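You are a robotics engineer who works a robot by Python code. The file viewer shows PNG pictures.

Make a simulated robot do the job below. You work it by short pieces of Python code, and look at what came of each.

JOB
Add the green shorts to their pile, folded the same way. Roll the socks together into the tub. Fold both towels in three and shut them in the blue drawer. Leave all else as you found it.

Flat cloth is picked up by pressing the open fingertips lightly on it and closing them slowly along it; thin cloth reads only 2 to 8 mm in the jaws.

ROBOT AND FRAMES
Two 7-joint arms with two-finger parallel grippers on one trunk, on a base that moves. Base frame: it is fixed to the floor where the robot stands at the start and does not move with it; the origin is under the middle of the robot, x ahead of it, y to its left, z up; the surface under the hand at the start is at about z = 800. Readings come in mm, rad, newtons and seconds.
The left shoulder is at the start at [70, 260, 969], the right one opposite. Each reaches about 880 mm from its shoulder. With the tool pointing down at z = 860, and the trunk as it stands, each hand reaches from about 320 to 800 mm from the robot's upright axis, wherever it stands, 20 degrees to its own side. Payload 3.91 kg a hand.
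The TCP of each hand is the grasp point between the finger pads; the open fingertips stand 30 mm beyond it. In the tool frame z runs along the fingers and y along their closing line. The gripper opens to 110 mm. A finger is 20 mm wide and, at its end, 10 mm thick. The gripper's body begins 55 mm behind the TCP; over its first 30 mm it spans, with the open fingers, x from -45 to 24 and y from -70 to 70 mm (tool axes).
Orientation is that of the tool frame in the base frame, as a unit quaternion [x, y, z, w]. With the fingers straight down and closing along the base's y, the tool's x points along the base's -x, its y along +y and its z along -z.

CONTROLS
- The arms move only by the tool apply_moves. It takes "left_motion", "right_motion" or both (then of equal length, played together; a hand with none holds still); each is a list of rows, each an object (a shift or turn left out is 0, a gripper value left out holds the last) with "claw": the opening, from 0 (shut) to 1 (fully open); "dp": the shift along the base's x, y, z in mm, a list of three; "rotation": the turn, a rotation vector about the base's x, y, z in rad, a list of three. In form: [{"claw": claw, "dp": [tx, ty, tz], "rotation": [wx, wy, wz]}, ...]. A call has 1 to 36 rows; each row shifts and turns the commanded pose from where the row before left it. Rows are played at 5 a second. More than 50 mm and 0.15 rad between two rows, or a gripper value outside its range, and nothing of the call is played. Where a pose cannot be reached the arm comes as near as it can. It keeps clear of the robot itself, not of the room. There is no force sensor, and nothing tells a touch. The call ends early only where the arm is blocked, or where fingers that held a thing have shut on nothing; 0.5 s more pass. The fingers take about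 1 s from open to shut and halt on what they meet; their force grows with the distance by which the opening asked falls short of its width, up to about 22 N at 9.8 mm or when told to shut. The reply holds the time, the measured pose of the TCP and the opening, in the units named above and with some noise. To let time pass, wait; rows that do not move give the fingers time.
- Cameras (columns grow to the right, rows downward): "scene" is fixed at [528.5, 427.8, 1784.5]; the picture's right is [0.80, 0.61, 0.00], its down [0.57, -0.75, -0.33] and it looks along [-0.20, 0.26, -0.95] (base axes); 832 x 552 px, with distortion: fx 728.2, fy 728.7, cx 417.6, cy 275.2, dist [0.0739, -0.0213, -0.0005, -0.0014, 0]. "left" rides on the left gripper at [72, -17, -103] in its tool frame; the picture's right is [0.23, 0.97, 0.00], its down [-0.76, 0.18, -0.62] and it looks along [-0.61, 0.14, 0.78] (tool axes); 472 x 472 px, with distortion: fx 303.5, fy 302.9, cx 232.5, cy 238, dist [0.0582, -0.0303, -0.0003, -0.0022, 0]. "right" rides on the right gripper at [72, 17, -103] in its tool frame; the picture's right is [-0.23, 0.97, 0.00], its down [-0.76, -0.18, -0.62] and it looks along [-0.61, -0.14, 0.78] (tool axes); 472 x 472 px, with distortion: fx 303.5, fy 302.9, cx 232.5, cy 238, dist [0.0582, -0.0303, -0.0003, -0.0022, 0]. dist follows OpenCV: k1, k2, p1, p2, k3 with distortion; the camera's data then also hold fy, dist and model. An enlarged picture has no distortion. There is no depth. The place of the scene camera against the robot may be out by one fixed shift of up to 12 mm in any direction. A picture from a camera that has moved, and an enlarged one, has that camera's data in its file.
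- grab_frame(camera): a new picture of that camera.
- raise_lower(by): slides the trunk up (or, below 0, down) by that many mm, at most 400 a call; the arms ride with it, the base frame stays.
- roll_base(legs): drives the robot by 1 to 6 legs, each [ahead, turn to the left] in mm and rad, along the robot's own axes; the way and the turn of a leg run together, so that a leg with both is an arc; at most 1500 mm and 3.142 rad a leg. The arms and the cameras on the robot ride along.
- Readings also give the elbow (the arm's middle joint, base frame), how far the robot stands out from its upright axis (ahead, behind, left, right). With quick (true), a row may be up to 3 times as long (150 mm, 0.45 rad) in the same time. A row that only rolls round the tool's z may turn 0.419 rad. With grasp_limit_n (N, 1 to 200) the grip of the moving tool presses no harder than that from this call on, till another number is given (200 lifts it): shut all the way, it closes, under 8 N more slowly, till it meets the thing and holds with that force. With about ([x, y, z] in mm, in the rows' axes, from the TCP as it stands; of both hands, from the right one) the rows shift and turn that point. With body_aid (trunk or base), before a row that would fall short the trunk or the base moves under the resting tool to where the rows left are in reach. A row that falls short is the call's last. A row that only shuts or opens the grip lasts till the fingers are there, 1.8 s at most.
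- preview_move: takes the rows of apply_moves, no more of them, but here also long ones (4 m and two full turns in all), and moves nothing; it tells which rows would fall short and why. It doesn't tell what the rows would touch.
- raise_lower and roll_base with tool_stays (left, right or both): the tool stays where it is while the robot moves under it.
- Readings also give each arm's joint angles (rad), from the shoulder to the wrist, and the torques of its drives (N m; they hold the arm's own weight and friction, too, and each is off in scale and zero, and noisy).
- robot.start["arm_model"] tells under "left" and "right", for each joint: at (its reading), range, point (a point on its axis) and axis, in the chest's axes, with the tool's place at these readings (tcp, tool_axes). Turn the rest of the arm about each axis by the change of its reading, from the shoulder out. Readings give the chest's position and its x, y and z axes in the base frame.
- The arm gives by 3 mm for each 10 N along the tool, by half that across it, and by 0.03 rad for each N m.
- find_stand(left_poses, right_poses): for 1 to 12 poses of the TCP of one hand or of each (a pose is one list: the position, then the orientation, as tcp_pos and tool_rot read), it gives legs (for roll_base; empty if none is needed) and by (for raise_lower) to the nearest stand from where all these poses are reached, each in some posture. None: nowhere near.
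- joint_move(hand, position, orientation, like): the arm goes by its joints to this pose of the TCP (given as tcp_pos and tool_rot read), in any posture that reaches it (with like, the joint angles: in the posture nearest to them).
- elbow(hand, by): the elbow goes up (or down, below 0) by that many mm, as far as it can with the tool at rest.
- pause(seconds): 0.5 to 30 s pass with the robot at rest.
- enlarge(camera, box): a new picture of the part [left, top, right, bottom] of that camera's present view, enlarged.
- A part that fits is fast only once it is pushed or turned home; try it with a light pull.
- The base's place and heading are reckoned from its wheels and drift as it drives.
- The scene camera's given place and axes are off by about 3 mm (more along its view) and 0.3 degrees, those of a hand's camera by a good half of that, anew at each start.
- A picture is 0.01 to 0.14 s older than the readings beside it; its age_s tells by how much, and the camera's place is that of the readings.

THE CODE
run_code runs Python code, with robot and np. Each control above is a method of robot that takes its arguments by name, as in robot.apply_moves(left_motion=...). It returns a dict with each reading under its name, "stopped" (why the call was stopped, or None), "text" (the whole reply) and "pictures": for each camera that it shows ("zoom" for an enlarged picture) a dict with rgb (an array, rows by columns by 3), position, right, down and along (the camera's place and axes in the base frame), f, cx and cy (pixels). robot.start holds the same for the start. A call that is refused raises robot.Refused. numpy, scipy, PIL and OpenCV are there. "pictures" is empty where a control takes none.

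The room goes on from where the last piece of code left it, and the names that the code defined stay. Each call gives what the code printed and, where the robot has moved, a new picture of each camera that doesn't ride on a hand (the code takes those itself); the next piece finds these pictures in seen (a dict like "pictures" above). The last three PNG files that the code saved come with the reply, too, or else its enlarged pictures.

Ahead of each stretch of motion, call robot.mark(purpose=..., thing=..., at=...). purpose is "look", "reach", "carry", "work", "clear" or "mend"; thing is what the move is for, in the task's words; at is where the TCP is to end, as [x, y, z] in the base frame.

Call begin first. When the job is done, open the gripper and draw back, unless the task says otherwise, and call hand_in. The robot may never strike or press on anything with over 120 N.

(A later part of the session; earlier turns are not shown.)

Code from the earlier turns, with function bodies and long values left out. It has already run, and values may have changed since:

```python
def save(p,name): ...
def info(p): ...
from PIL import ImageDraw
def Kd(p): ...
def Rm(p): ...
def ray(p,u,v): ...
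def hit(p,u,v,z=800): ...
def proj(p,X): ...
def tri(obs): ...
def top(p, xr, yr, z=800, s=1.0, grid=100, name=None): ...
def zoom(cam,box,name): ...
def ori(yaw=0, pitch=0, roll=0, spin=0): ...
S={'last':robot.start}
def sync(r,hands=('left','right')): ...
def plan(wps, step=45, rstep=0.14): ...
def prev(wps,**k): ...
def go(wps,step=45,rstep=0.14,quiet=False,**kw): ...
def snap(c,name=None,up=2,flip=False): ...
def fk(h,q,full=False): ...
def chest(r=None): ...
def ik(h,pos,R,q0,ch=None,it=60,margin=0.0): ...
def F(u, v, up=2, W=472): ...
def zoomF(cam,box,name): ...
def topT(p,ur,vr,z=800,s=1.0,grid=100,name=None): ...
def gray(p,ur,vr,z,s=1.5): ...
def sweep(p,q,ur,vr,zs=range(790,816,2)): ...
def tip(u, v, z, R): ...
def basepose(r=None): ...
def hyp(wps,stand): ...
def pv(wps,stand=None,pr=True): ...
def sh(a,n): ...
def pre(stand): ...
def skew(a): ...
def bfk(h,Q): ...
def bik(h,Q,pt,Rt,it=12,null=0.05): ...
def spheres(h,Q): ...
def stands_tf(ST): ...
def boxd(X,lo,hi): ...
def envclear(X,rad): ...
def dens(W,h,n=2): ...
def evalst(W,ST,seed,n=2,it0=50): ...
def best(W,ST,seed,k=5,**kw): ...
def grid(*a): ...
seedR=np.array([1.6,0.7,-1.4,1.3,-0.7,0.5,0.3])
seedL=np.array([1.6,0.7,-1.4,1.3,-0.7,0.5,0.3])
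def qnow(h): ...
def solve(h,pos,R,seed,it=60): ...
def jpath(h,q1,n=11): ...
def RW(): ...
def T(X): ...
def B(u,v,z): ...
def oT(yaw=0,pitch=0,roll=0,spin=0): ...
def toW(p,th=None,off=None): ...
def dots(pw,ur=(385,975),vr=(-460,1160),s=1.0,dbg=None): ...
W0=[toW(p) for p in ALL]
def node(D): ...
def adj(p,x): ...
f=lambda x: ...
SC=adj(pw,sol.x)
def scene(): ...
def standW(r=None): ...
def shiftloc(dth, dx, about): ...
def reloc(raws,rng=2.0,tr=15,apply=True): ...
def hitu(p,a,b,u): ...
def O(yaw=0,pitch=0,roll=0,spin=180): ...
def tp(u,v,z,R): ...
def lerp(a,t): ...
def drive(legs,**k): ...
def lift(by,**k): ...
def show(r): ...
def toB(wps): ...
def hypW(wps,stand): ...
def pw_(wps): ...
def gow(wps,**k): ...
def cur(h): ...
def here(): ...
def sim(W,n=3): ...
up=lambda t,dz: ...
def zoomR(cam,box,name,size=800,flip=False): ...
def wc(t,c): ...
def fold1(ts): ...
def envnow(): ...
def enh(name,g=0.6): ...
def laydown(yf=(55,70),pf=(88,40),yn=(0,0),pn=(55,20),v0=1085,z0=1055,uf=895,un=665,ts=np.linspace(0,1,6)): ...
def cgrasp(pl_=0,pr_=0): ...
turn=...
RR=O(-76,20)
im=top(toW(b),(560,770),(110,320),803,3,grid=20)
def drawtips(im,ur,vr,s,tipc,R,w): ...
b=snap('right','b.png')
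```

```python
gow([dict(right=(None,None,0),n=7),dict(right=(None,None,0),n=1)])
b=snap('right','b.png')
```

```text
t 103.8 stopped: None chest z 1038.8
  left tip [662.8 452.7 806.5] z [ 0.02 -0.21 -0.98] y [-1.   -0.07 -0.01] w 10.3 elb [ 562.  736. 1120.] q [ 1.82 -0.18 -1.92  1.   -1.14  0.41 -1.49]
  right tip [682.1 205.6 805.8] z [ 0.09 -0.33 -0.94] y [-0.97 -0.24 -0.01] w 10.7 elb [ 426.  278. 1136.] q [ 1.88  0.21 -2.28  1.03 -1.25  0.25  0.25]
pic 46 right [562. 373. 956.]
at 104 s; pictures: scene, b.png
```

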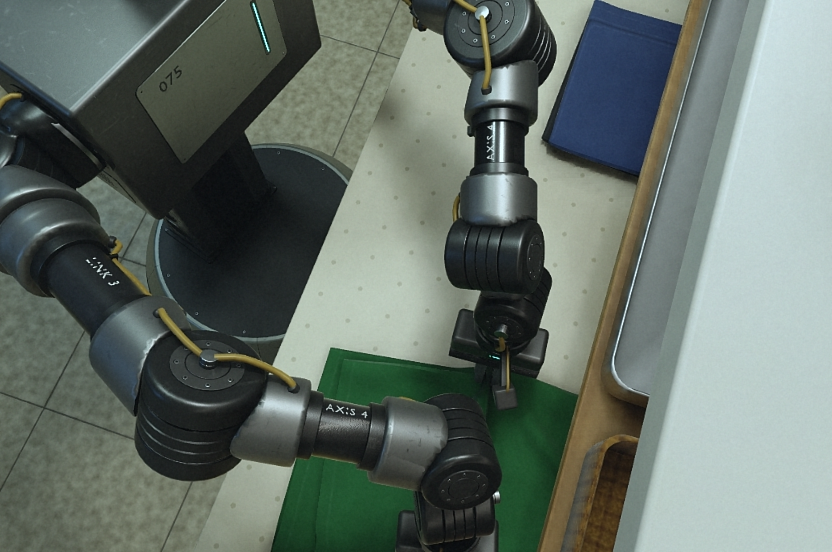

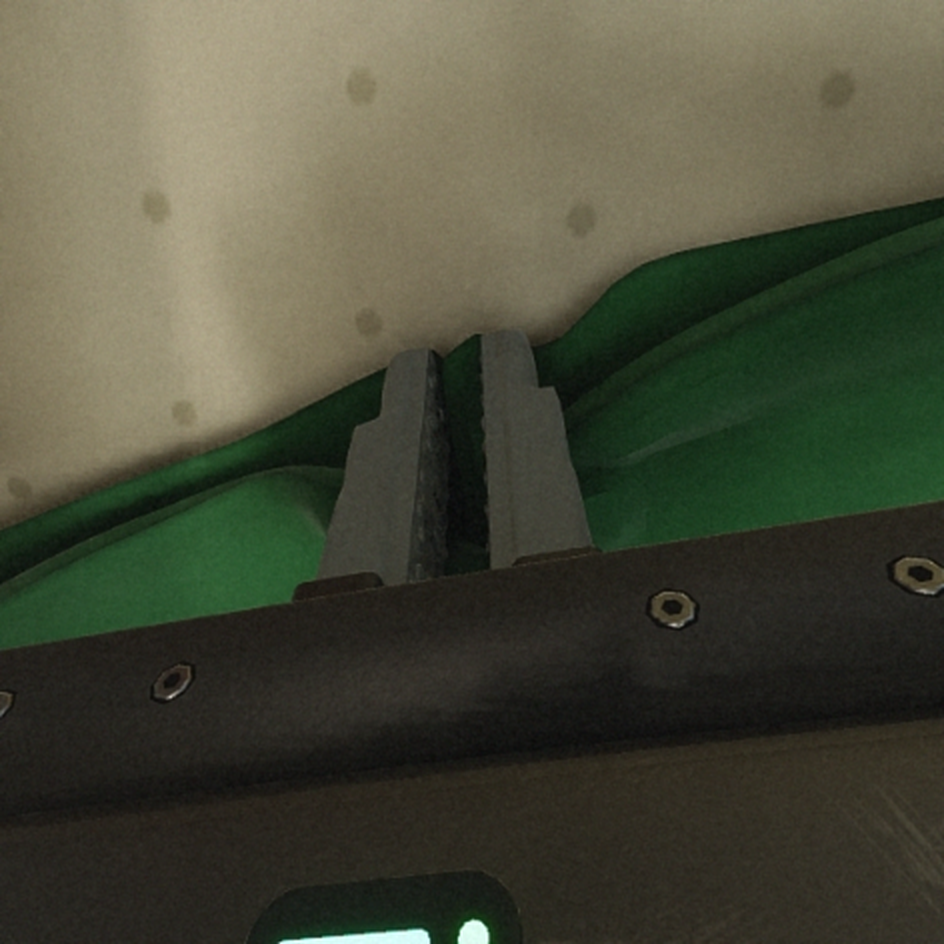

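```python
w3=W0[3];w4=W0[4]
for u in(740,770,800): print(u,'strip',hitu(w3,*F(405,480),u).round(),hitu(w3,*F(730,541),u).round(),hitu(w3,*F(940,580),u).round(),hitu(w4,*F(405,509),u).round())
print('bracket',hitu(w3,*F(497,565),985).round(),hitu(w3,*F(503,503),985).round(),hitu(w3,*F(375,473),770).round())
def pair(c,ang,d=252):
    e=np.array([np.cos(np.radians(ang)),np.sin(np.radians(ang))]);c=np.array(c,float);return c-e*d/2,c+e*d/2
W=[]
for c,ang,z,pl_,pr_ in[((670,330),-85.6,840,12,20),((650,335),-85,920,14,20),((615,350),-83,1010,16,20),((585,370),-80,1085,18,20)]:
    l,r_=pair(c,ang);W.append(dict(left=tp(*l,z,O(ang,pl_)),right=tp(*r_,z,O(ang+8,pr_)),step=30))
sim(W)
if 'every row' in pw_(W):
    robot.mark(purpose='work',thing='fold the green shorts across by lifting them at the fold line',at=B(585,370,1110).tolist())
    gow(W)
    a=snap('left','a.png');b=snap('right','b.png')
```

```text
740 strip [ 740. 1020. 1153.] [ 740.  636. 1152.] [ 740.  529. 1152.] [ 740. -337. 1150.]
770 strip [ 770. 1065. 1153.] [ 770.  652. 1152.] [ 770.  535. 1152.] [ 770. -347. 1150.]
800 strip [ 800. 1110. 1153.] [ 800.  667. 1152.] [ 800.  542. 1152.] [ 800. -357. 1150.]
bracket [ 985. 1104. 1055.] [ 985. 1116. 1147.] [ 770. 1138. 1155.]
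arms [57.0, 59.0, 56.0, 47.0, 36.0]
left err [0.0, 0.0, 0.0, 0.0, 0.0] env [54.0, 53.0, 33.0, 59.0, 92.0] min [33.] q end [ 2.47 -0.02 -1.9   1.41 -0.98  0.81 -0.98]
right err [0.0, 0.0, 0.0, 0.0, 0.0] env [45.0, 27.0, 25.0, 39.0, 56.0] min [25.] q end [ 2.48  0.12 -2.5   1.18 -1.4   0.76  0.08]
None every row is in reach
t 107.5 stopped: None chest z 1038.5
  left tip [ 561.6  495.  1086.1] z [ 0.05 -0.3  -0.95] y [-0.98 -0.17  0.  ] w 5.0 elb [ 488.  825. 1312.] q [ 2.39 -0.01 -1.73  1.36 -1.21  0.73 -1.09]
  right tip [ 605.6  246.5 1085.6] z [ 0.1  -0.33 -0.94] y [-0.95 -0.31  0.  ] w 9.7 elb [ 325.  345. 1327.] q [ 2.5   0.1  -2.53  1.2  -1.36  0.78  0.1 ]
pic 47 left [ 388.  620. 1235.]
pic 48 right [ 480.  387. 1235.]
at 110 s; pictures: scene, a.png, b.png
```

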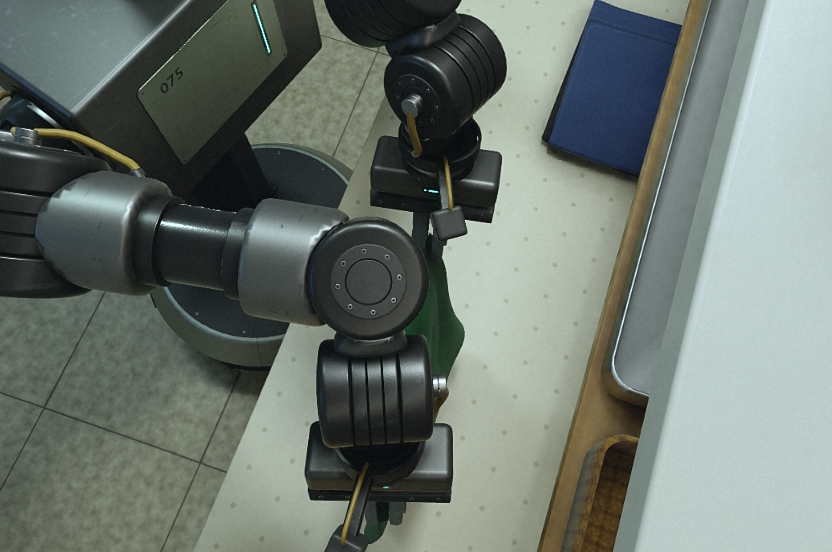

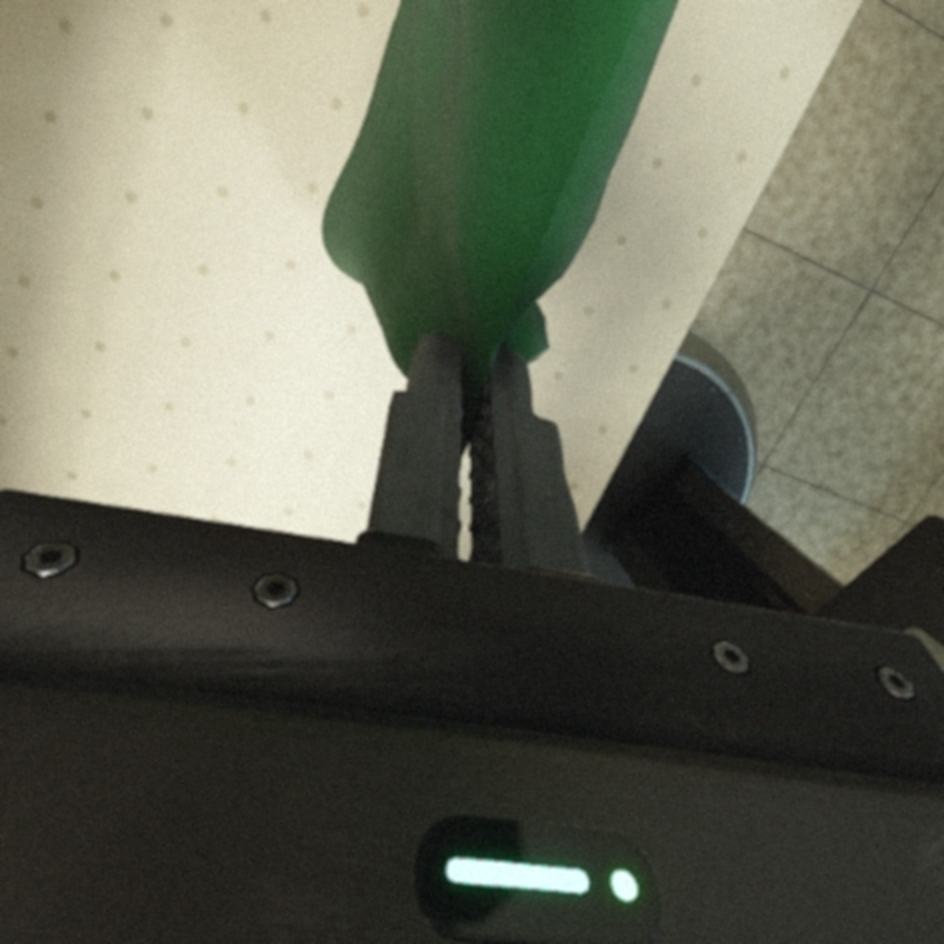

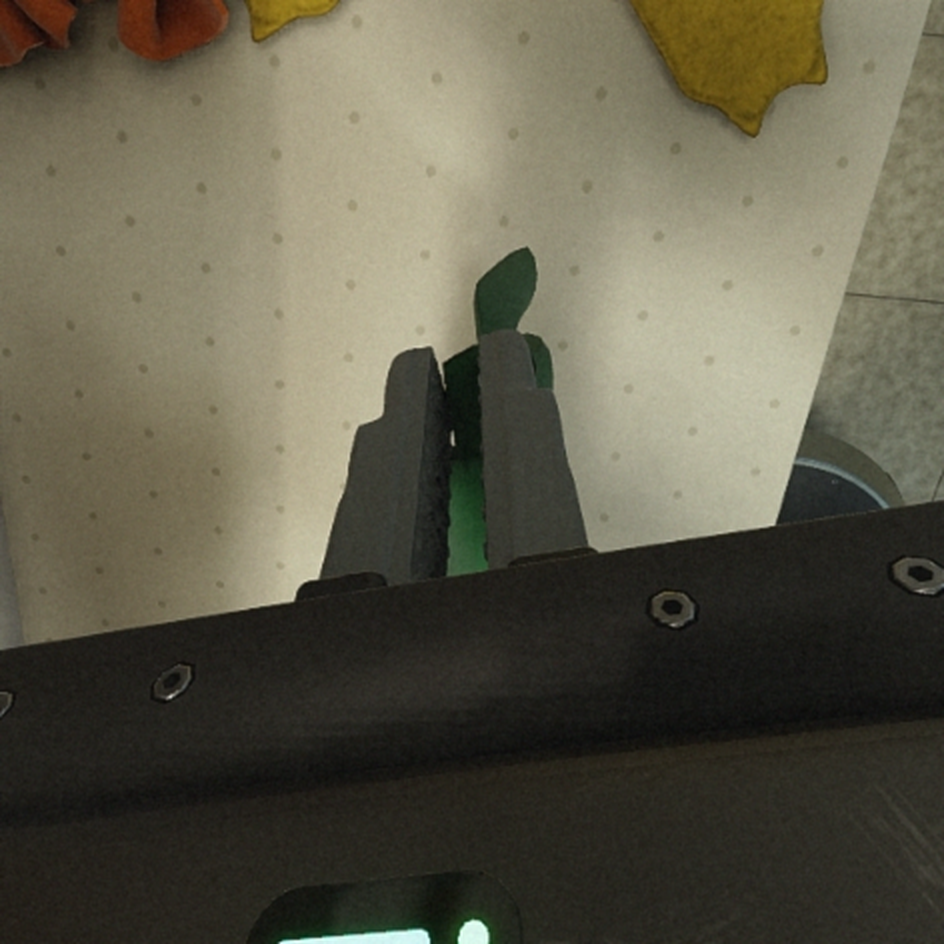

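```python
u,v,h,cz=here()
A=dict(left=tp(500,1005,1098,O(-43,35)),right=tp(683,833,1088,O(47,80,0,90)))
LD=[dict(left=tp(590,1070,1100,O(-28,48)),right=tp(823,976,1080,O(50,92,0,90))),
    dict(left=tp(655,1095,1098,O(-10,52)),right=tp(906,1095,1076,O(55,92,0,90)))]
for t,dz in[(.15,0),(.33,6),(.55,8),(.8,6),(1,0)]:
    vv=1095+(830-1095)*t
    LD.append(dict(left=tp(655,vv,1098+(842-1098)*min(1,t*1.0)+dz-20*np.sin(np.pi*t),O(-10,lerp((52,30),t))),right=tp(906,vv,1076+(842-1076)*t+dz-8*np.sin(np.pi*t),O(lerp((55,68),t),lerp((92,42),t),0,90))))
r=best([A]+LD,[[u,v,hh,cz] for hh in(18,22,26,30)],dict(left=seedL,right=seedR))
print(r['right']['envs'][:,1].round(),r['left']['envs'][:,1].round())
An=hypW([A],[u,v,22,cz]);print(An[0]['left'][0],An[0]['right'][0])
mid={hd:((cur(hd)[0]+An[0][hd][0])/2,None) for hd in('left','right')}
rr=sim(An,n=6);pw_(An)
pl_=[p+30*R.as_matrix()[:,2] for p,R in dens([{hd:cur(hd) for hd in('left','right')}]+An,'left',6)];pr_=[p+30*R.as_matrix()[:,2] for p,R in dens([{hd:cur(hd) for hd in('left','right')}]+An,'right',6)]
print([np.linalg.norm(x-y).round() for x,y in zip(pl_,pr_)])
pw_(hypW([A]+LD,[u,v,22,cz]))
```

```text
[ 105.  709.   18. 1038.] score 9.0 arms 152.0 ('l', 'err', 0.0, 'mar', 0.4, 'env', 73.0, 'tr', 63.0) ('r', 'err', 0.0, 'mar', 0.25, 'env', -11.0, 'tr', 57.0)
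[ 105.  709.   22. 1038.] score 9.0 arms 155.0 ('l', 'err', 0.0, 'mar', 0.33, 'env', 73.0, 'tr', 54.0) ('r', 'err', 0.0, 'mar', 0.18, 'env', -11.0, 'tr', 78.0)
[ 105.  709.   26. 1038.] score 9.0 arms 155.0 ('l', 'err', 0.0, 'mar', 0.26, 'env', 73.0, 'tr', 46.0) ('r', 'err', 0.0, 'mar', 0.11, 'env', -11.0, 'tr', 95.0)
[ 105.  709.   30. 1038.] score 9.0 arms 155.0 ('l', 'err', 0.0, 'mar', 0.18, 'env', 73.0, 'tr', 39.0) ('r', 'err', 0.0, 'mar', 0.05, 'env', -11.0, 'tr', 111.0)
left [ 2.47  0.79 -1.74  2.02 -1.03  0.59 -1.05] [ 2.   -0.   -1.94  1.77 -0.98 -0.15 -0.28]
right [ 2.06  0.59 -1.64  2.26 -0.85 -0.84  1.02] [ 1.69  0.32 -1.82  0.87 -0.73  0.38 -0.1 ]
[ 56.   9. -11.  -9.  -7.   5.  18.  15.  12.  10.  10.  10.  13.  17.
  22.] [209. 174. 132. 102.  73.  83.  95.  90.  85.  81.  82.  90. 104. 118.
 113.]
[ 595.5978928   707.21387339 1122.57456133] [ 602.55552612  437.22350085 1093.20944533]
arms [35.0, 214.0]
left err [0.0, 0.0] env [92.0, 59.0] min [59.] q end [ 2.45  0.7  -1.77  1.97 -0.96  0.59 -1.08]
right err [0.0, 0.0] env [56.0, 104.0] min [56.] q end [ 2.23  0.64 -1.84  2.33 -0.8  -0.86  1.12]
None every row is in reach
[np.float64(252.0), np.float64(252.0), np.float64(251.0), np.float64(251.0), np.float64(251.0), np.float64(251.0), np.float64(251.0)]
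None every row is in reach
at 112 s; pictures: scene
```

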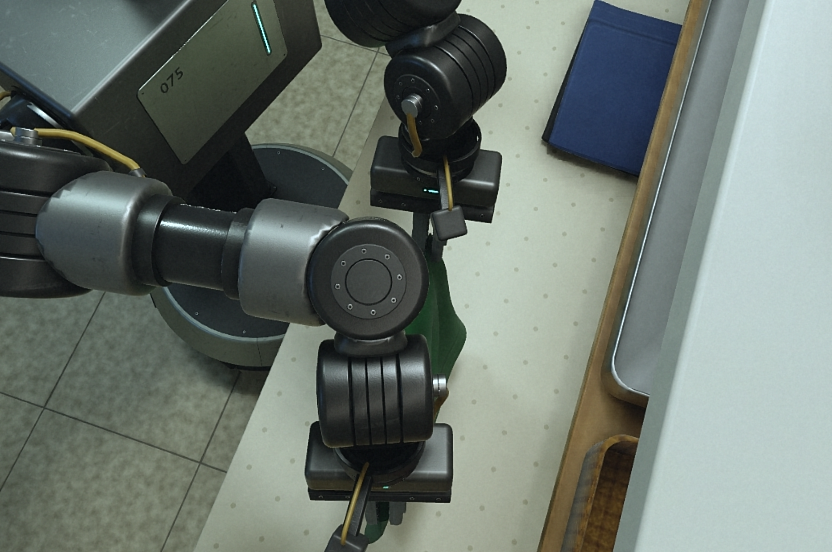

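```python
robot.mark(purpose='carry',thing='folded green shorts to their pile',at=B(655,830,865).tolist())
gow(An,step=40,rstep=.12,quiet=True)
turn(38.5)
a=snap('left','a.png');b=snap('right','b.png');reloc([a,b],rng=1,tr=9);show(S['last'])
```

```text
t 119.0 stopped: None chest z 1039.1
  left tip [ 499.9 1004.7 1098.1] z [ 0.42 -0.39 -0.82] y [-0.68 -0.73  0.  ] w 4.8 elb [ 195. 1266. 1253.] q [ 2.34  0.71 -1.59  1.96 -1.11  0.57 -1.11]
  right tip [ 682.   832.2 1086.6] z [ 0.67  0.72 -0.17] y [-0.12 -0.12 -0.99] w 4.2 elb [ 570.  404. 1250.] q [ 2.31  0.61 -1.98  2.34 -0.67 -0.87  1.11]
  stand (odometry) [105. 708.] 21.8 [590.0, 280.0, 550.0, 530.0]
pic 49 left [ 131. 1123. 1249.]
pic 50 right [ 377.  843. 1092.]
reloc dots 32 / 32 dth 0.04 shift [-0.9  0.9] rms 1.86
  stand [104. 709.] 21.1
t 119.0 stopped: None chest z 1039.1
  left tip [ 502.8 1000.6 1098.1] z [ 0.41 -0.4  -0.82] y [-0.69 -0.72  0.  ] w 4.8 elb [ 201. 1266. 1253.] q [ 2.34  0.71 -1.59  1.96 -1.11  0.57 -1.11]
  right tip [ 682.7  825.7 1086.6] z [ 0.68  0.72 -0.17] y [-0.12 -0.12 -0.99] w 4.2 elb [ 566.  399. 1250.] q [ 2.31  0.61 -1.98  2.34 -0.67 -0.87  1.11]
at 121 s; pictures: scene, a.png, b.png
```

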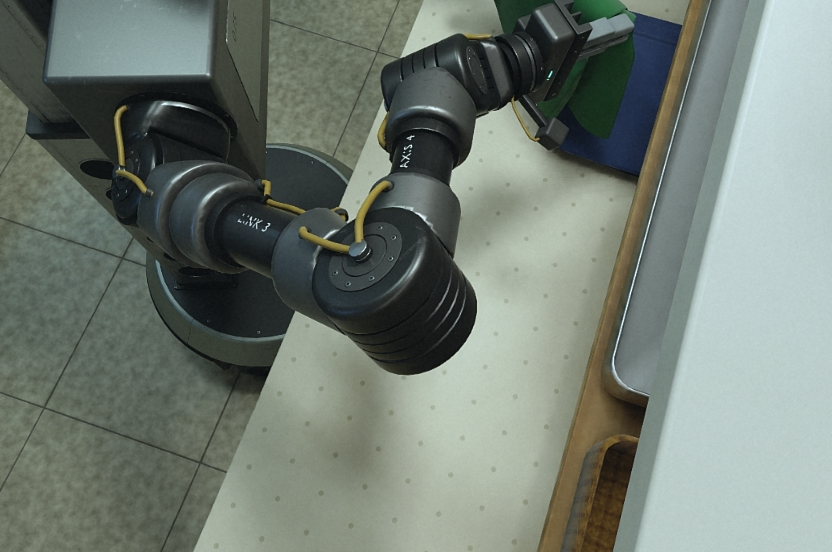

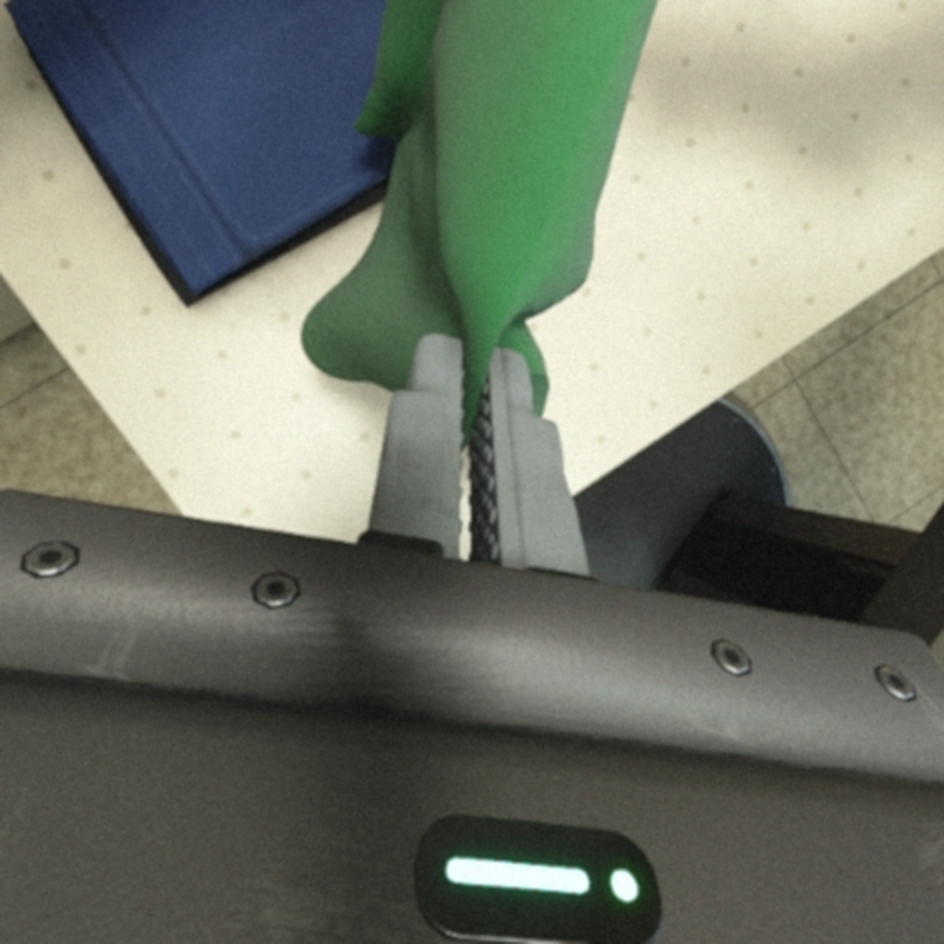

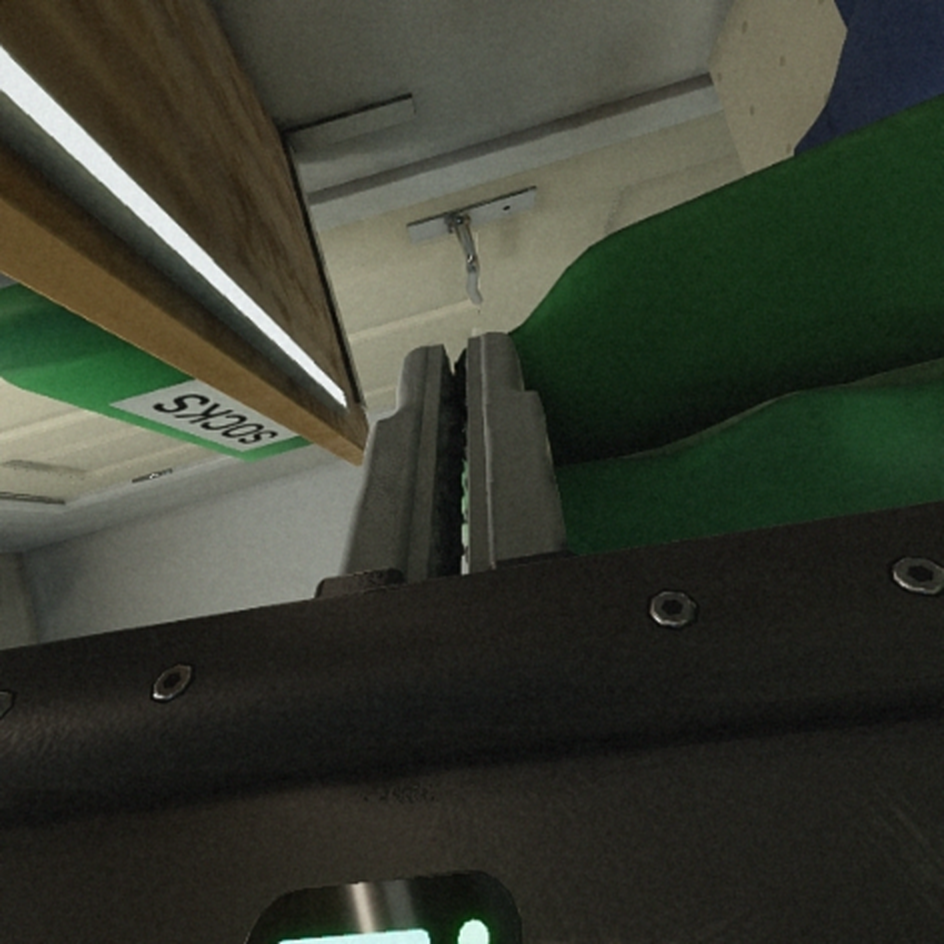

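```python
wl=toW(a);print('blue front-left',hit(wl,96,145,826).round(),'waist back',hit(wl,3,3,826).round(),'scene corners',hit(SC,547.5,141.5,826).round(),hit(SC,597,1,826).round())
LD1=[dict(left=tp(590,1068,1100,O(-28,48)),right=tp(822,974,1070,O(50,93,0,90))),
    dict(left=tp(655,1100,1096,O(-10,52)),right=tp(904,1100,1066,O(55,95,0,90)))]
sim(LD1)
if 'every row' in pw_(LD1):
    gow(LD1,step=35)
    a=snap('left','a.png');b=snap('right','b.png')
```

```text
blue front-left [ 643. 1077.  826.] waist back [ 831. 1070.  826.] scene corners [644. 815. 826.] [ 649. 1078.  826.]
arms [214.0, 185.0, 153.0]
left err [0.0, 0.0, 0.0] env [205.0, 132.0, 73.0] min [73.] q end [ 2.25  0.68 -1.77  1.76 -0.94  0.03 -0.88]
right err [0.0, 0.0, 0.0] env [58.0, 1.0, 8.0] min [-3.] q end [ 1.61 -0.03 -1.69  0.66  0.12 -0.11  0.11]
None every row is in reach
t 125.7 stopped: None chest z 1039.1
  left tip [ 655.2 1099.3 1095.9] z [ 0.78 -0.14 -0.61] y [-0.17 -0.98  0.  ] w 4.6 elb [ 239. 1270. 1218.] q [ 2.19  0.69 -1.67  1.76 -1.01  0.01 -0.9 ]
  right tip [ 904.1 1097.9 1065.8] z [0.58 0.81 0.09] y [ 0.05  0.07 -1.  ] w 4.0 elb [ 600.  665. 1066.] q [ 1.67 -0.03 -1.93  0.68  0.19 -0.16  0.33]
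pic 51 left [ 188. 1252. 1235.]
pic 52 right [ 519. 1180. 1036.]
at 128 s; pictures: scene, a.png, b.png
```

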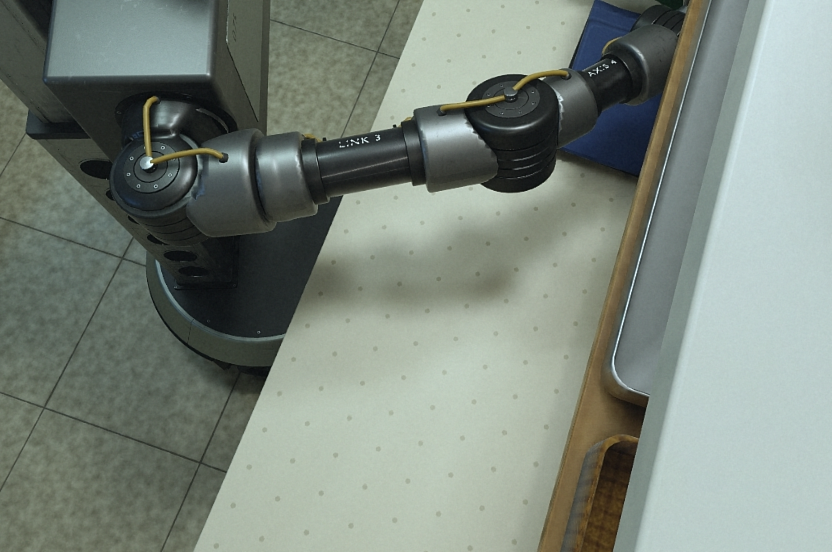

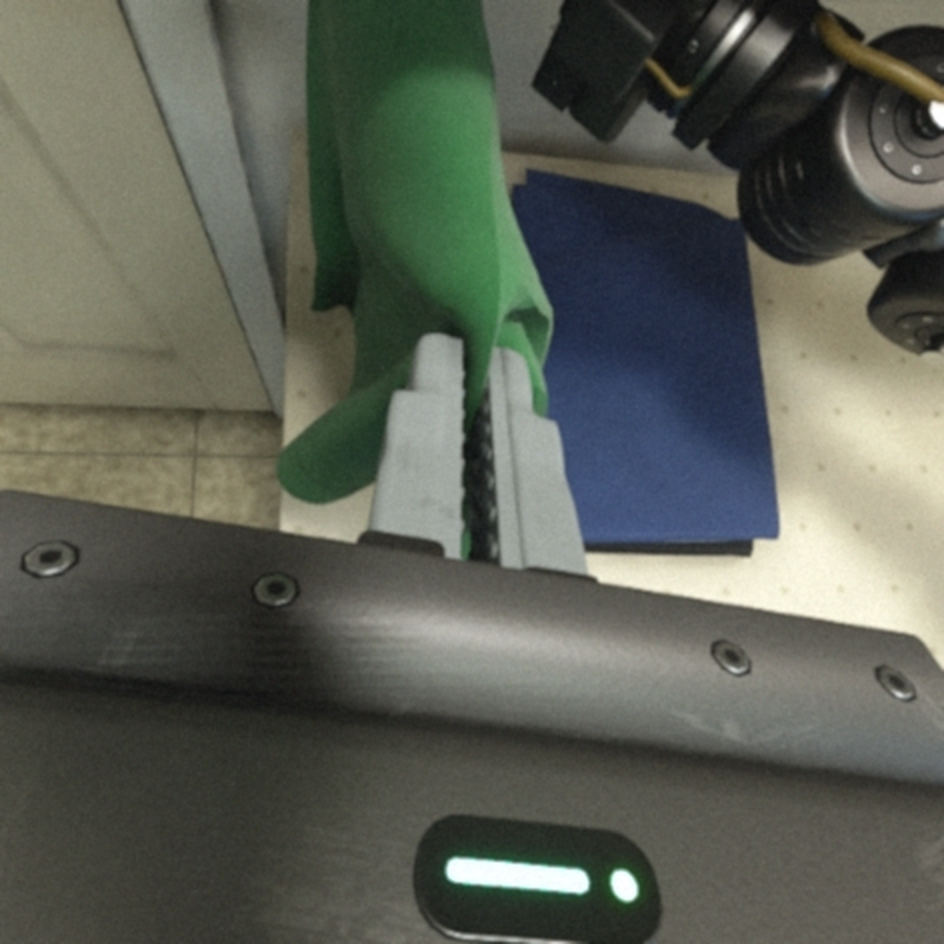

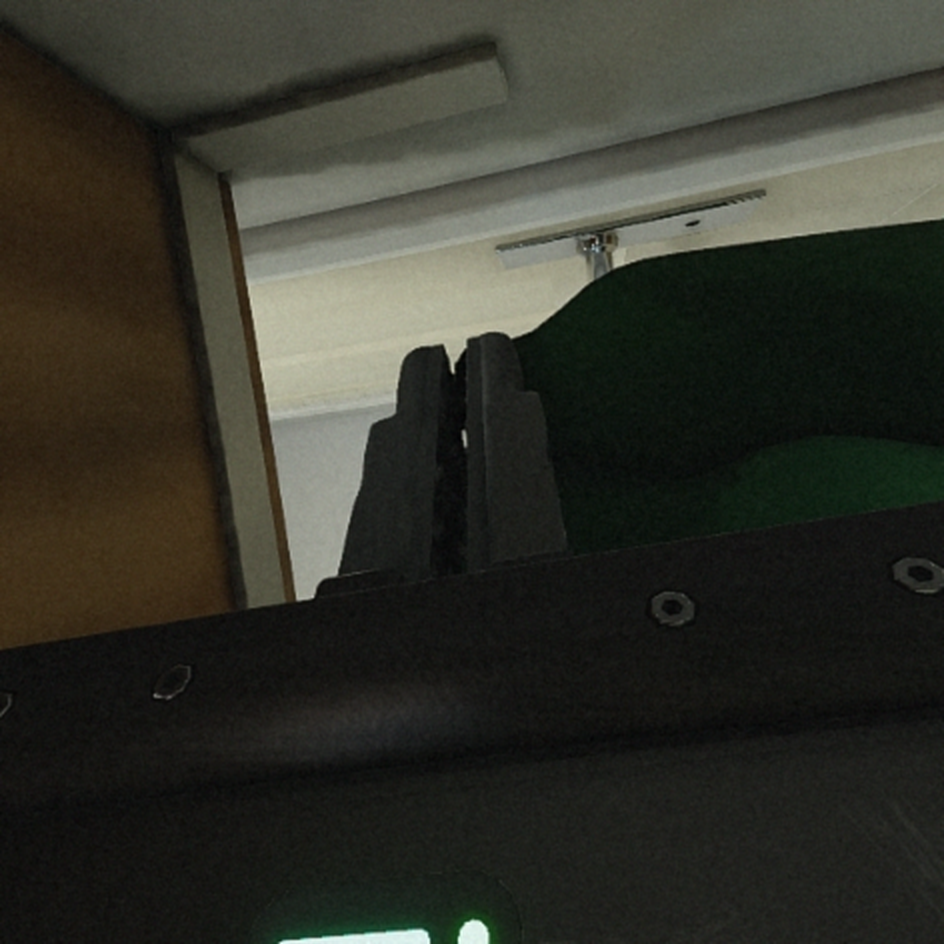

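```python
wl=toW(a);print('blue fold edge',hit(wl,389,267,826).round(),hit(wl,372,110,826).round())
LD2=[]
for t in[0,.2,.4,.6,.8,.93]:
    vv=1075+(838-1075)*t; zz=1052+(842-1052)*t+10*np.sin(np.pi*t)
    LD2.append(dict(left=tp(655,vv,zz,O(-10,lerp((50,30),t))),right=tp(905,vv,zz-4*(1-t),O(lerp((55,68),t),lerp((92,42),t),0,90))))
sim(LD2)
if 'every row' in pw_(LD2):
    gow(LD2,step=36)
    a=snap('left','a.png');b=snap('right','b.png')
    top(toW(a),(580,1000),(740,1160),832,2,grid=50,name='c.png')
```

```text
blue fold edge [648. 811. 826.] [915. 802. 826.]
arms [153.0, 154.0, 161.0, 162.0, 165.0, 165.0, 159.0]
left err [0.0, 0.0, 0.0, 0.0, 0.0, 0.0, 0.0] env [73.0, 97.0, 89.0, 79.0, 82.0, 102.0, 122.0] min [73.] q end [ 2.02  0.01 -1.92  1.75 -0.96 -0.14 -0.35]
right err [0.0, 0.0, 0.0, 0.0, 0.0, 0.0, 0.0] env [8.0, 21.0, 29.0, 18.0, 12.0, 14.0, 20.0] min [8.] q end [ 1.7   0.42 -1.79  1.   -0.68  0.29 -0.02]
None every row is in reach
t 132.8 stopped: None chest z 1038.7
  left tip [654.6 855.  859.5] z [ 0.51 -0.09 -0.85] y [-0.18 -0.98 -0.  ] w 4.8 elb [ 416. 1091. 1167.] q [ 1.93  0.04 -1.79  1.74 -1.1  -0.19 -0.39]
  right tip [904.5 853.5 859.1] z [ 0.28  0.66 -0.7 ] y [-0.27 -0.64 -0.72] w 3.8 elb [ 635.  507. 1118.] q [ 1.84  0.38 -2.22  1.09 -0.32  0.38  0.29]
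pic 53 left [ 320. 1028. 1011.]
pic 54 right [631. 983. 940.]
at 133 s; pictures: scene, a.png, b.png, c.png
```

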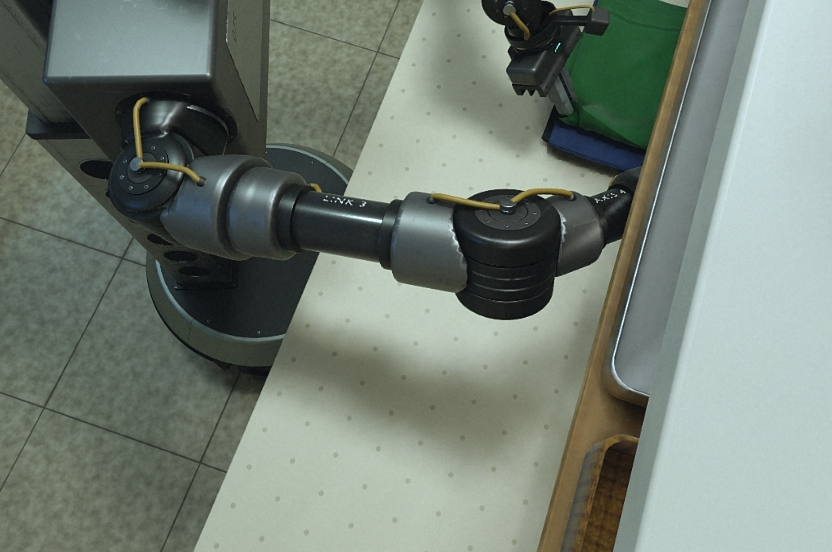

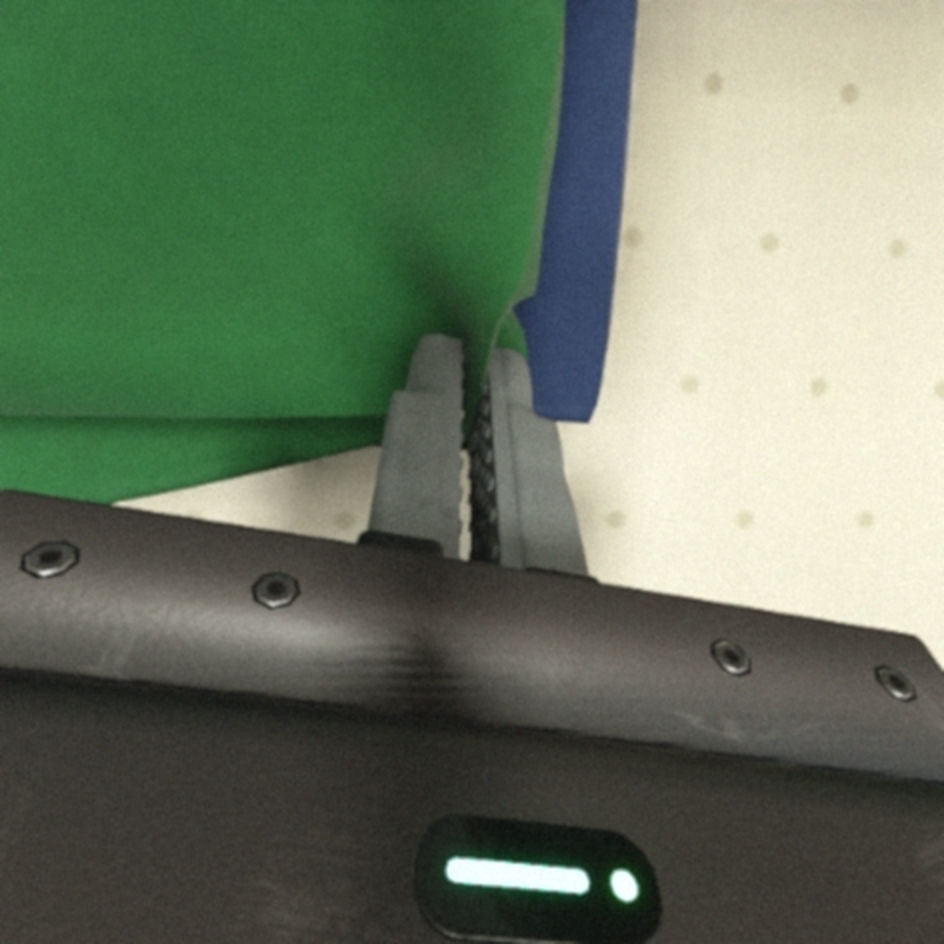

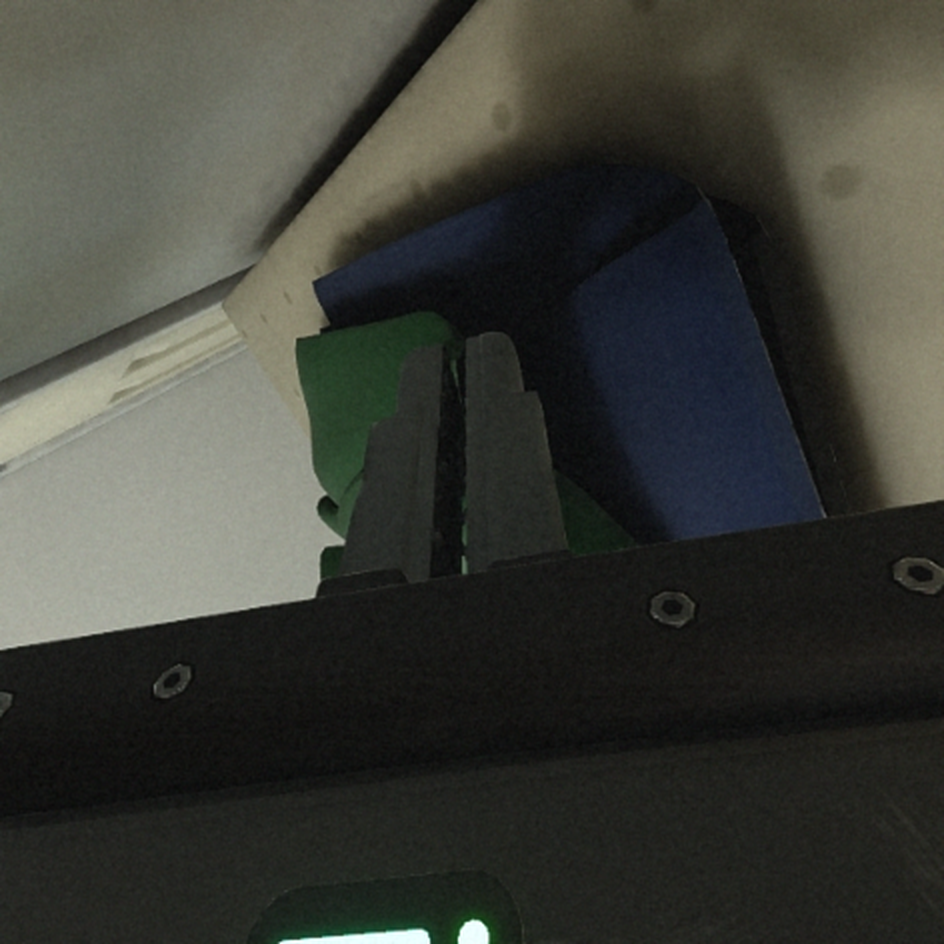

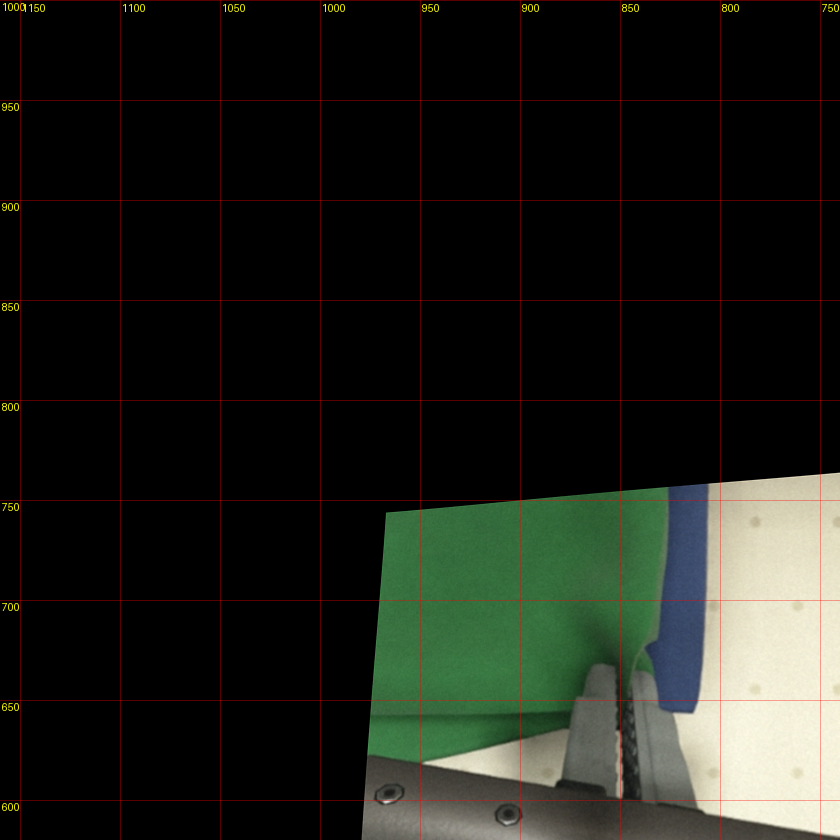

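```python
RLn=O(-10,30);RRn=O(68,42,0,90)
W=[dict(left=tp(660,831,843,RLn),right=tp(909,829,846,RRn),n=3),dict(left=(None,None,.22),right=(None,None,.2),n=2)]
gow(W,quiet=True)
W=[dict(left=tp(650,826,880,RLn),right=tp(898,800,875,RRn),n=2),dict(left=tp(620,900,990,O(0,48))+(.4,),right=tp(800,720,930,O(55,50,0,110))+(.3,))]
sim(W)
if 'every row' in pw_(W):
    robot.mark(purpose='clear',thing='green shorts on their pile',at=B(620,900,1010).tolist())
    gow(W)
    a=snap('left','a.png');b=snap('right','b.png')
    top(toW(a),(560,1000),(740,1160),836,2,grid=50,name='c.png')
```

```text
arms [150.0, 169.0, 199.0]
left err [0.0, 0.0, 0.0] env [114.0, 105.0, 130.0] min [100.] q end [ 2.32  0.14 -1.89  2.07 -1.05 -0.28  0.03]
right err [0.0, 0.0, 0.0] env [9.0, -5.0, -7.0] min [-28.] q end [ 1.96  0.91 -1.86  1.89 -0.71 -0.11  0.06]
None every row is in reach
!! time_s: 136.5
left_tcp_pos: [292.6, 1008.4, 958.8]
left_tool_rot: [0.935, 0.116, 0.333, -0.042]
left_grip_width: 44.1
left_joint angles: [2.066, 0.086, -1.702, 1.909, -1.199, -0.241, -0.166]
left_joint torques: [21.42, 5.53, 6.67, -2.18, 0.23, -0.44, -0.24]
left_elbow: [-1.0, 1157.0, 1216.0]
right_tcp_pos: [542.9, 964.7, 919.2]
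right_tool_rot: [0.922, 0.004, 0.067, -0.382]
right_grip_width: 33.0
right_joint angles: [2.016, 0.698, -2.143, 1.588, -0.496, 0.131, 0.154]
right_joint torques: [20.76, -3.56, 8.53, -2.11, 1.65, -0.08, -0.14]
right_elbow: [442.0, 555.0, 1156.0]
left joints allow a turn about the tool's z of: [2.967, -3.142]
right joints allow a turn about the tool's z of: [3.142, -3.316]
trunk travel left (down, up): [-549.0, 391.0]
robot x, y, heading: [-141.6, 694.4, 0.704]
stands out: [730.0, 280.0, 330.0, 570.0]
chest position: [-138.7, 694.5, 1039.3]
chest axes: [[0.7628, 0.6466, -0.0016], [-0.6466, 0.7628, 0.002], [0.0025, -0.0005, 1.0]]
stopped in row 6 (right hand): the arm was blocked; the commanded pose is now the measured one
t 136.5 stopped: stopped in row 6 (right hand): the arm was blocked; the commanded pose is now the measured one chest z 1039.3
  left tip [636.8 860.4 935.6] z [ 0.63 -0.06 -0.77] y [-0.09 -1.   -0.  ] w 44.1 elb [ 390. 1099. 1216.] q [ 2.07  0.09 -1.7   1.91 -1.2  -0.24 -0.17]
  right tip [850.2 757.  898.2] z [ 0.35  0.63 -0.7 ] y [-0.18 -0.69 -0.7 ] w 33.0 elb [ 609.  385. 1156.] q [ 2.02  0.7  -2.14  1.59 -0.5   0.13  0.15]
pic 55 left [ 280. 1022. 1085.]
pic 56 right [603. 876. 988.]
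at 136 s; pictures: scene, a.png, b.png, c.png
```

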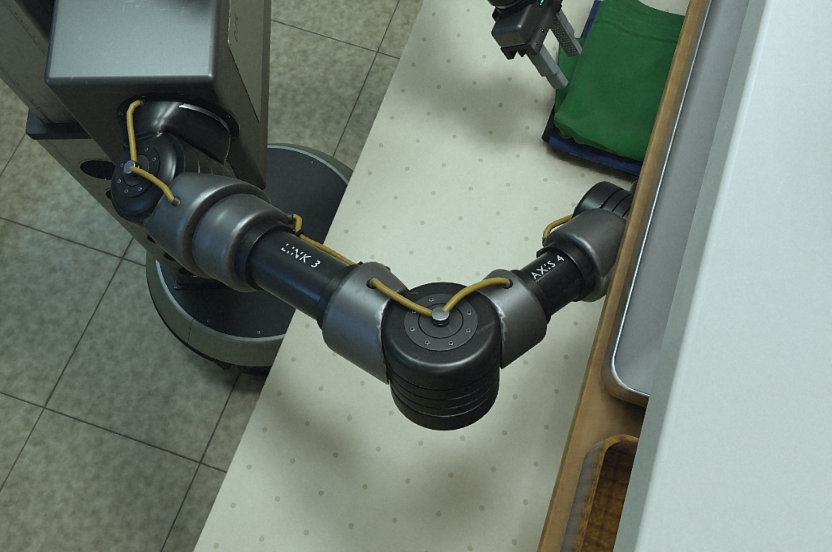

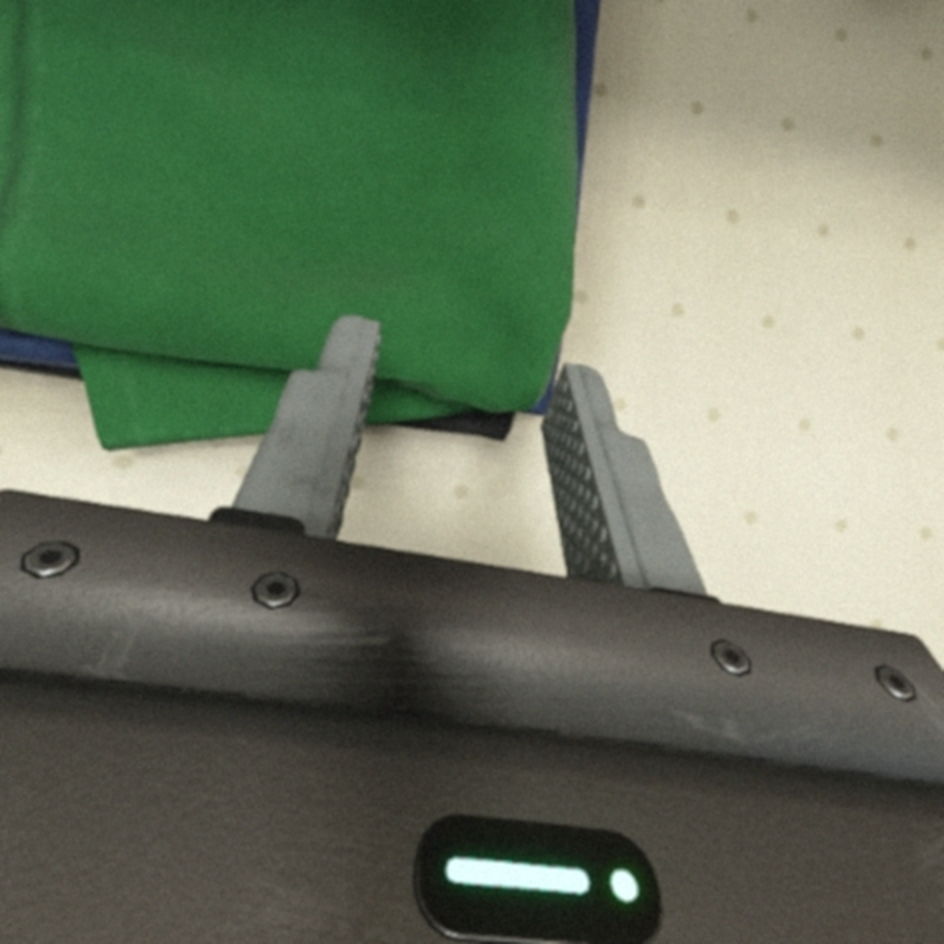

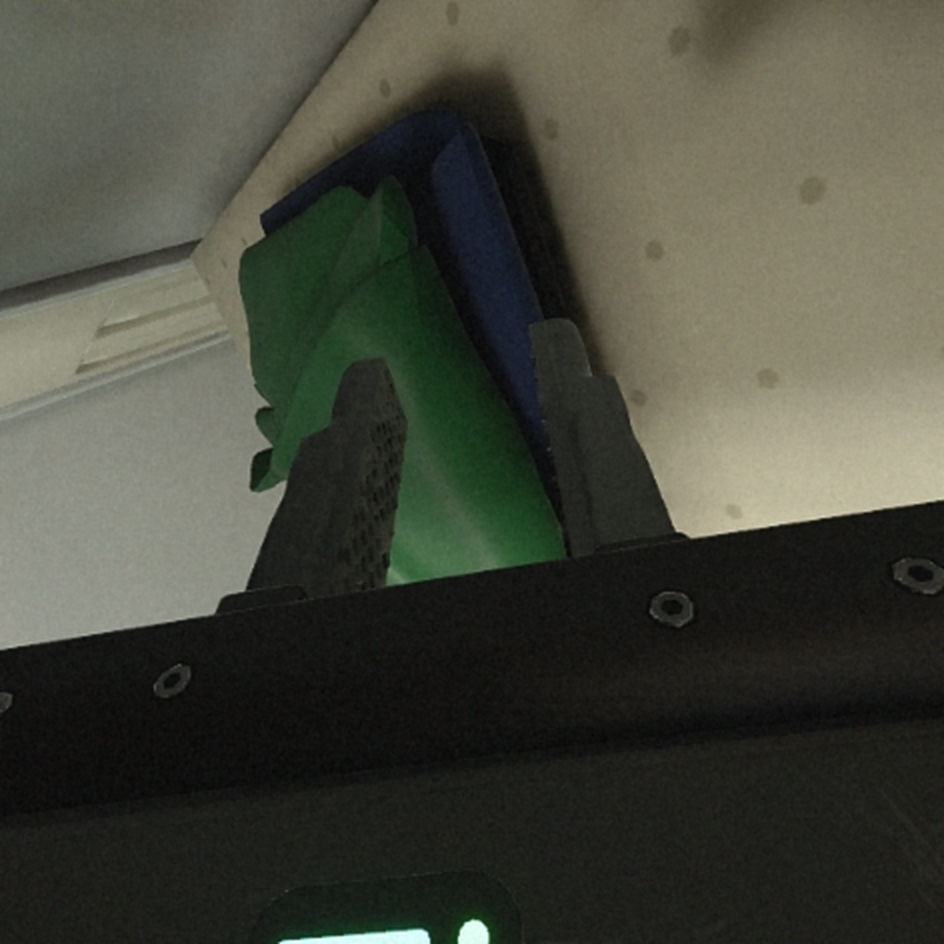

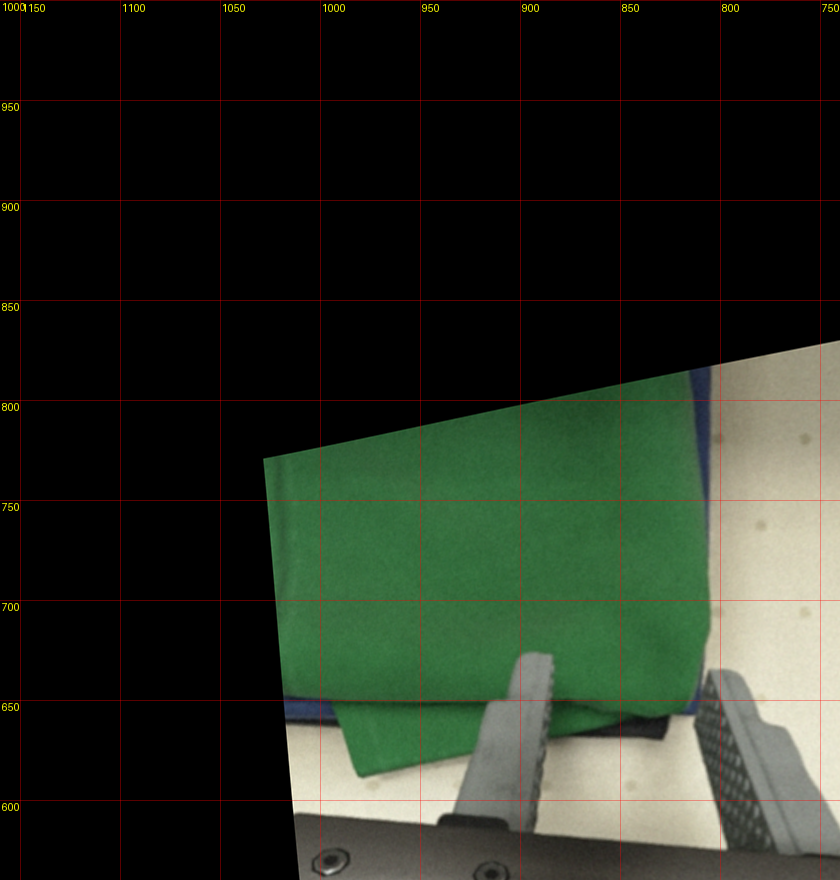

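```python
def safe(W,envmin=5,n=3):
    r=sim(W,n);hs=[h for h in('left','right') if any(h in w for w in W)]
    ok=all(r[h]['envs'][1:].min()>=min(envmin,r[h]['envs'][0,0]-1) for h in hs)
    t=pw_(W)
    if not ok: print('NOT RUN: too near the room')
    return ok and 'every row' in t
envnow()
W=[dict(right=tp(800,750,865,O(52,56,0,100)),left=tp(660,900,970,O(0,48))),dict(right=tp(700,700,880,O(40,56,0,130)),left=tp(700,940,990,O(0,56)))]
if safe(W):
    robot.mark(purpose='clear',thing='green shorts on their pile',at=B(700,700,900).tolist())
    gow(W)
    a=snap('left','a.png');b=snap('right','b.png')
    top(toW(a),(560,1000),(740,1160),836,2,grid=50,name='c.png')
```

```text
{'left': [577.0, 516.0, 435.0, 356.0, 261.0, 260.0, 235.0, 205.0, 174.0, 162.0, 173.0, 168.0, 104.0, 183.0, 200.0], 'right': [393.0, 325.0, 235.0, 145.0, 41.0, 22.0, -14.0, -21.0, 31.0, 89.0, 157.0, 104.0, 107.0, 183.0, 212.0]}
arms [180.0, 161.0, 160.0]
left err [0.0, 0.0, 0.0] env [102.0, 92.0, 70.0] min [70.] q end [ 2.17  0.21 -1.92  1.88 -0.93 -0.46 -0.27]
right err [0.0, 0.0, 0.0] env [-18.0, 60.0, 61.0] min [-18.] q end [ 1.91  0.91 -1.92  2.41 -0.86 -0.78  0.25]
None every row is in reach
t 138.7 stopped: None chest z 1039.3
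  left tip [697.8 939.8 989.9] z [ 0.83  0.   -0.56] y [ 0. -1. -0.] w 44.1 elb [ 367. 1155. 1208.] q [ 2.05  0.24 -1.74  1.88 -1.1  -0.51 -0.31]
  right tip [698.4 700.7 881.5] z [ 0.64  0.53 -0.56] y [ 0.08 -0.77 -0.64] w 33.0 elb [ 588.  329. 1153.] q [ 2.07  0.85 -2.16  2.42 -0.7  -0.8   0.25]
pic 57 left [ 271. 1100. 1125.]
pic 58 right [431. 769. 983.]
at 139 s; pictures: scene, a.png, b.png, c.png
```

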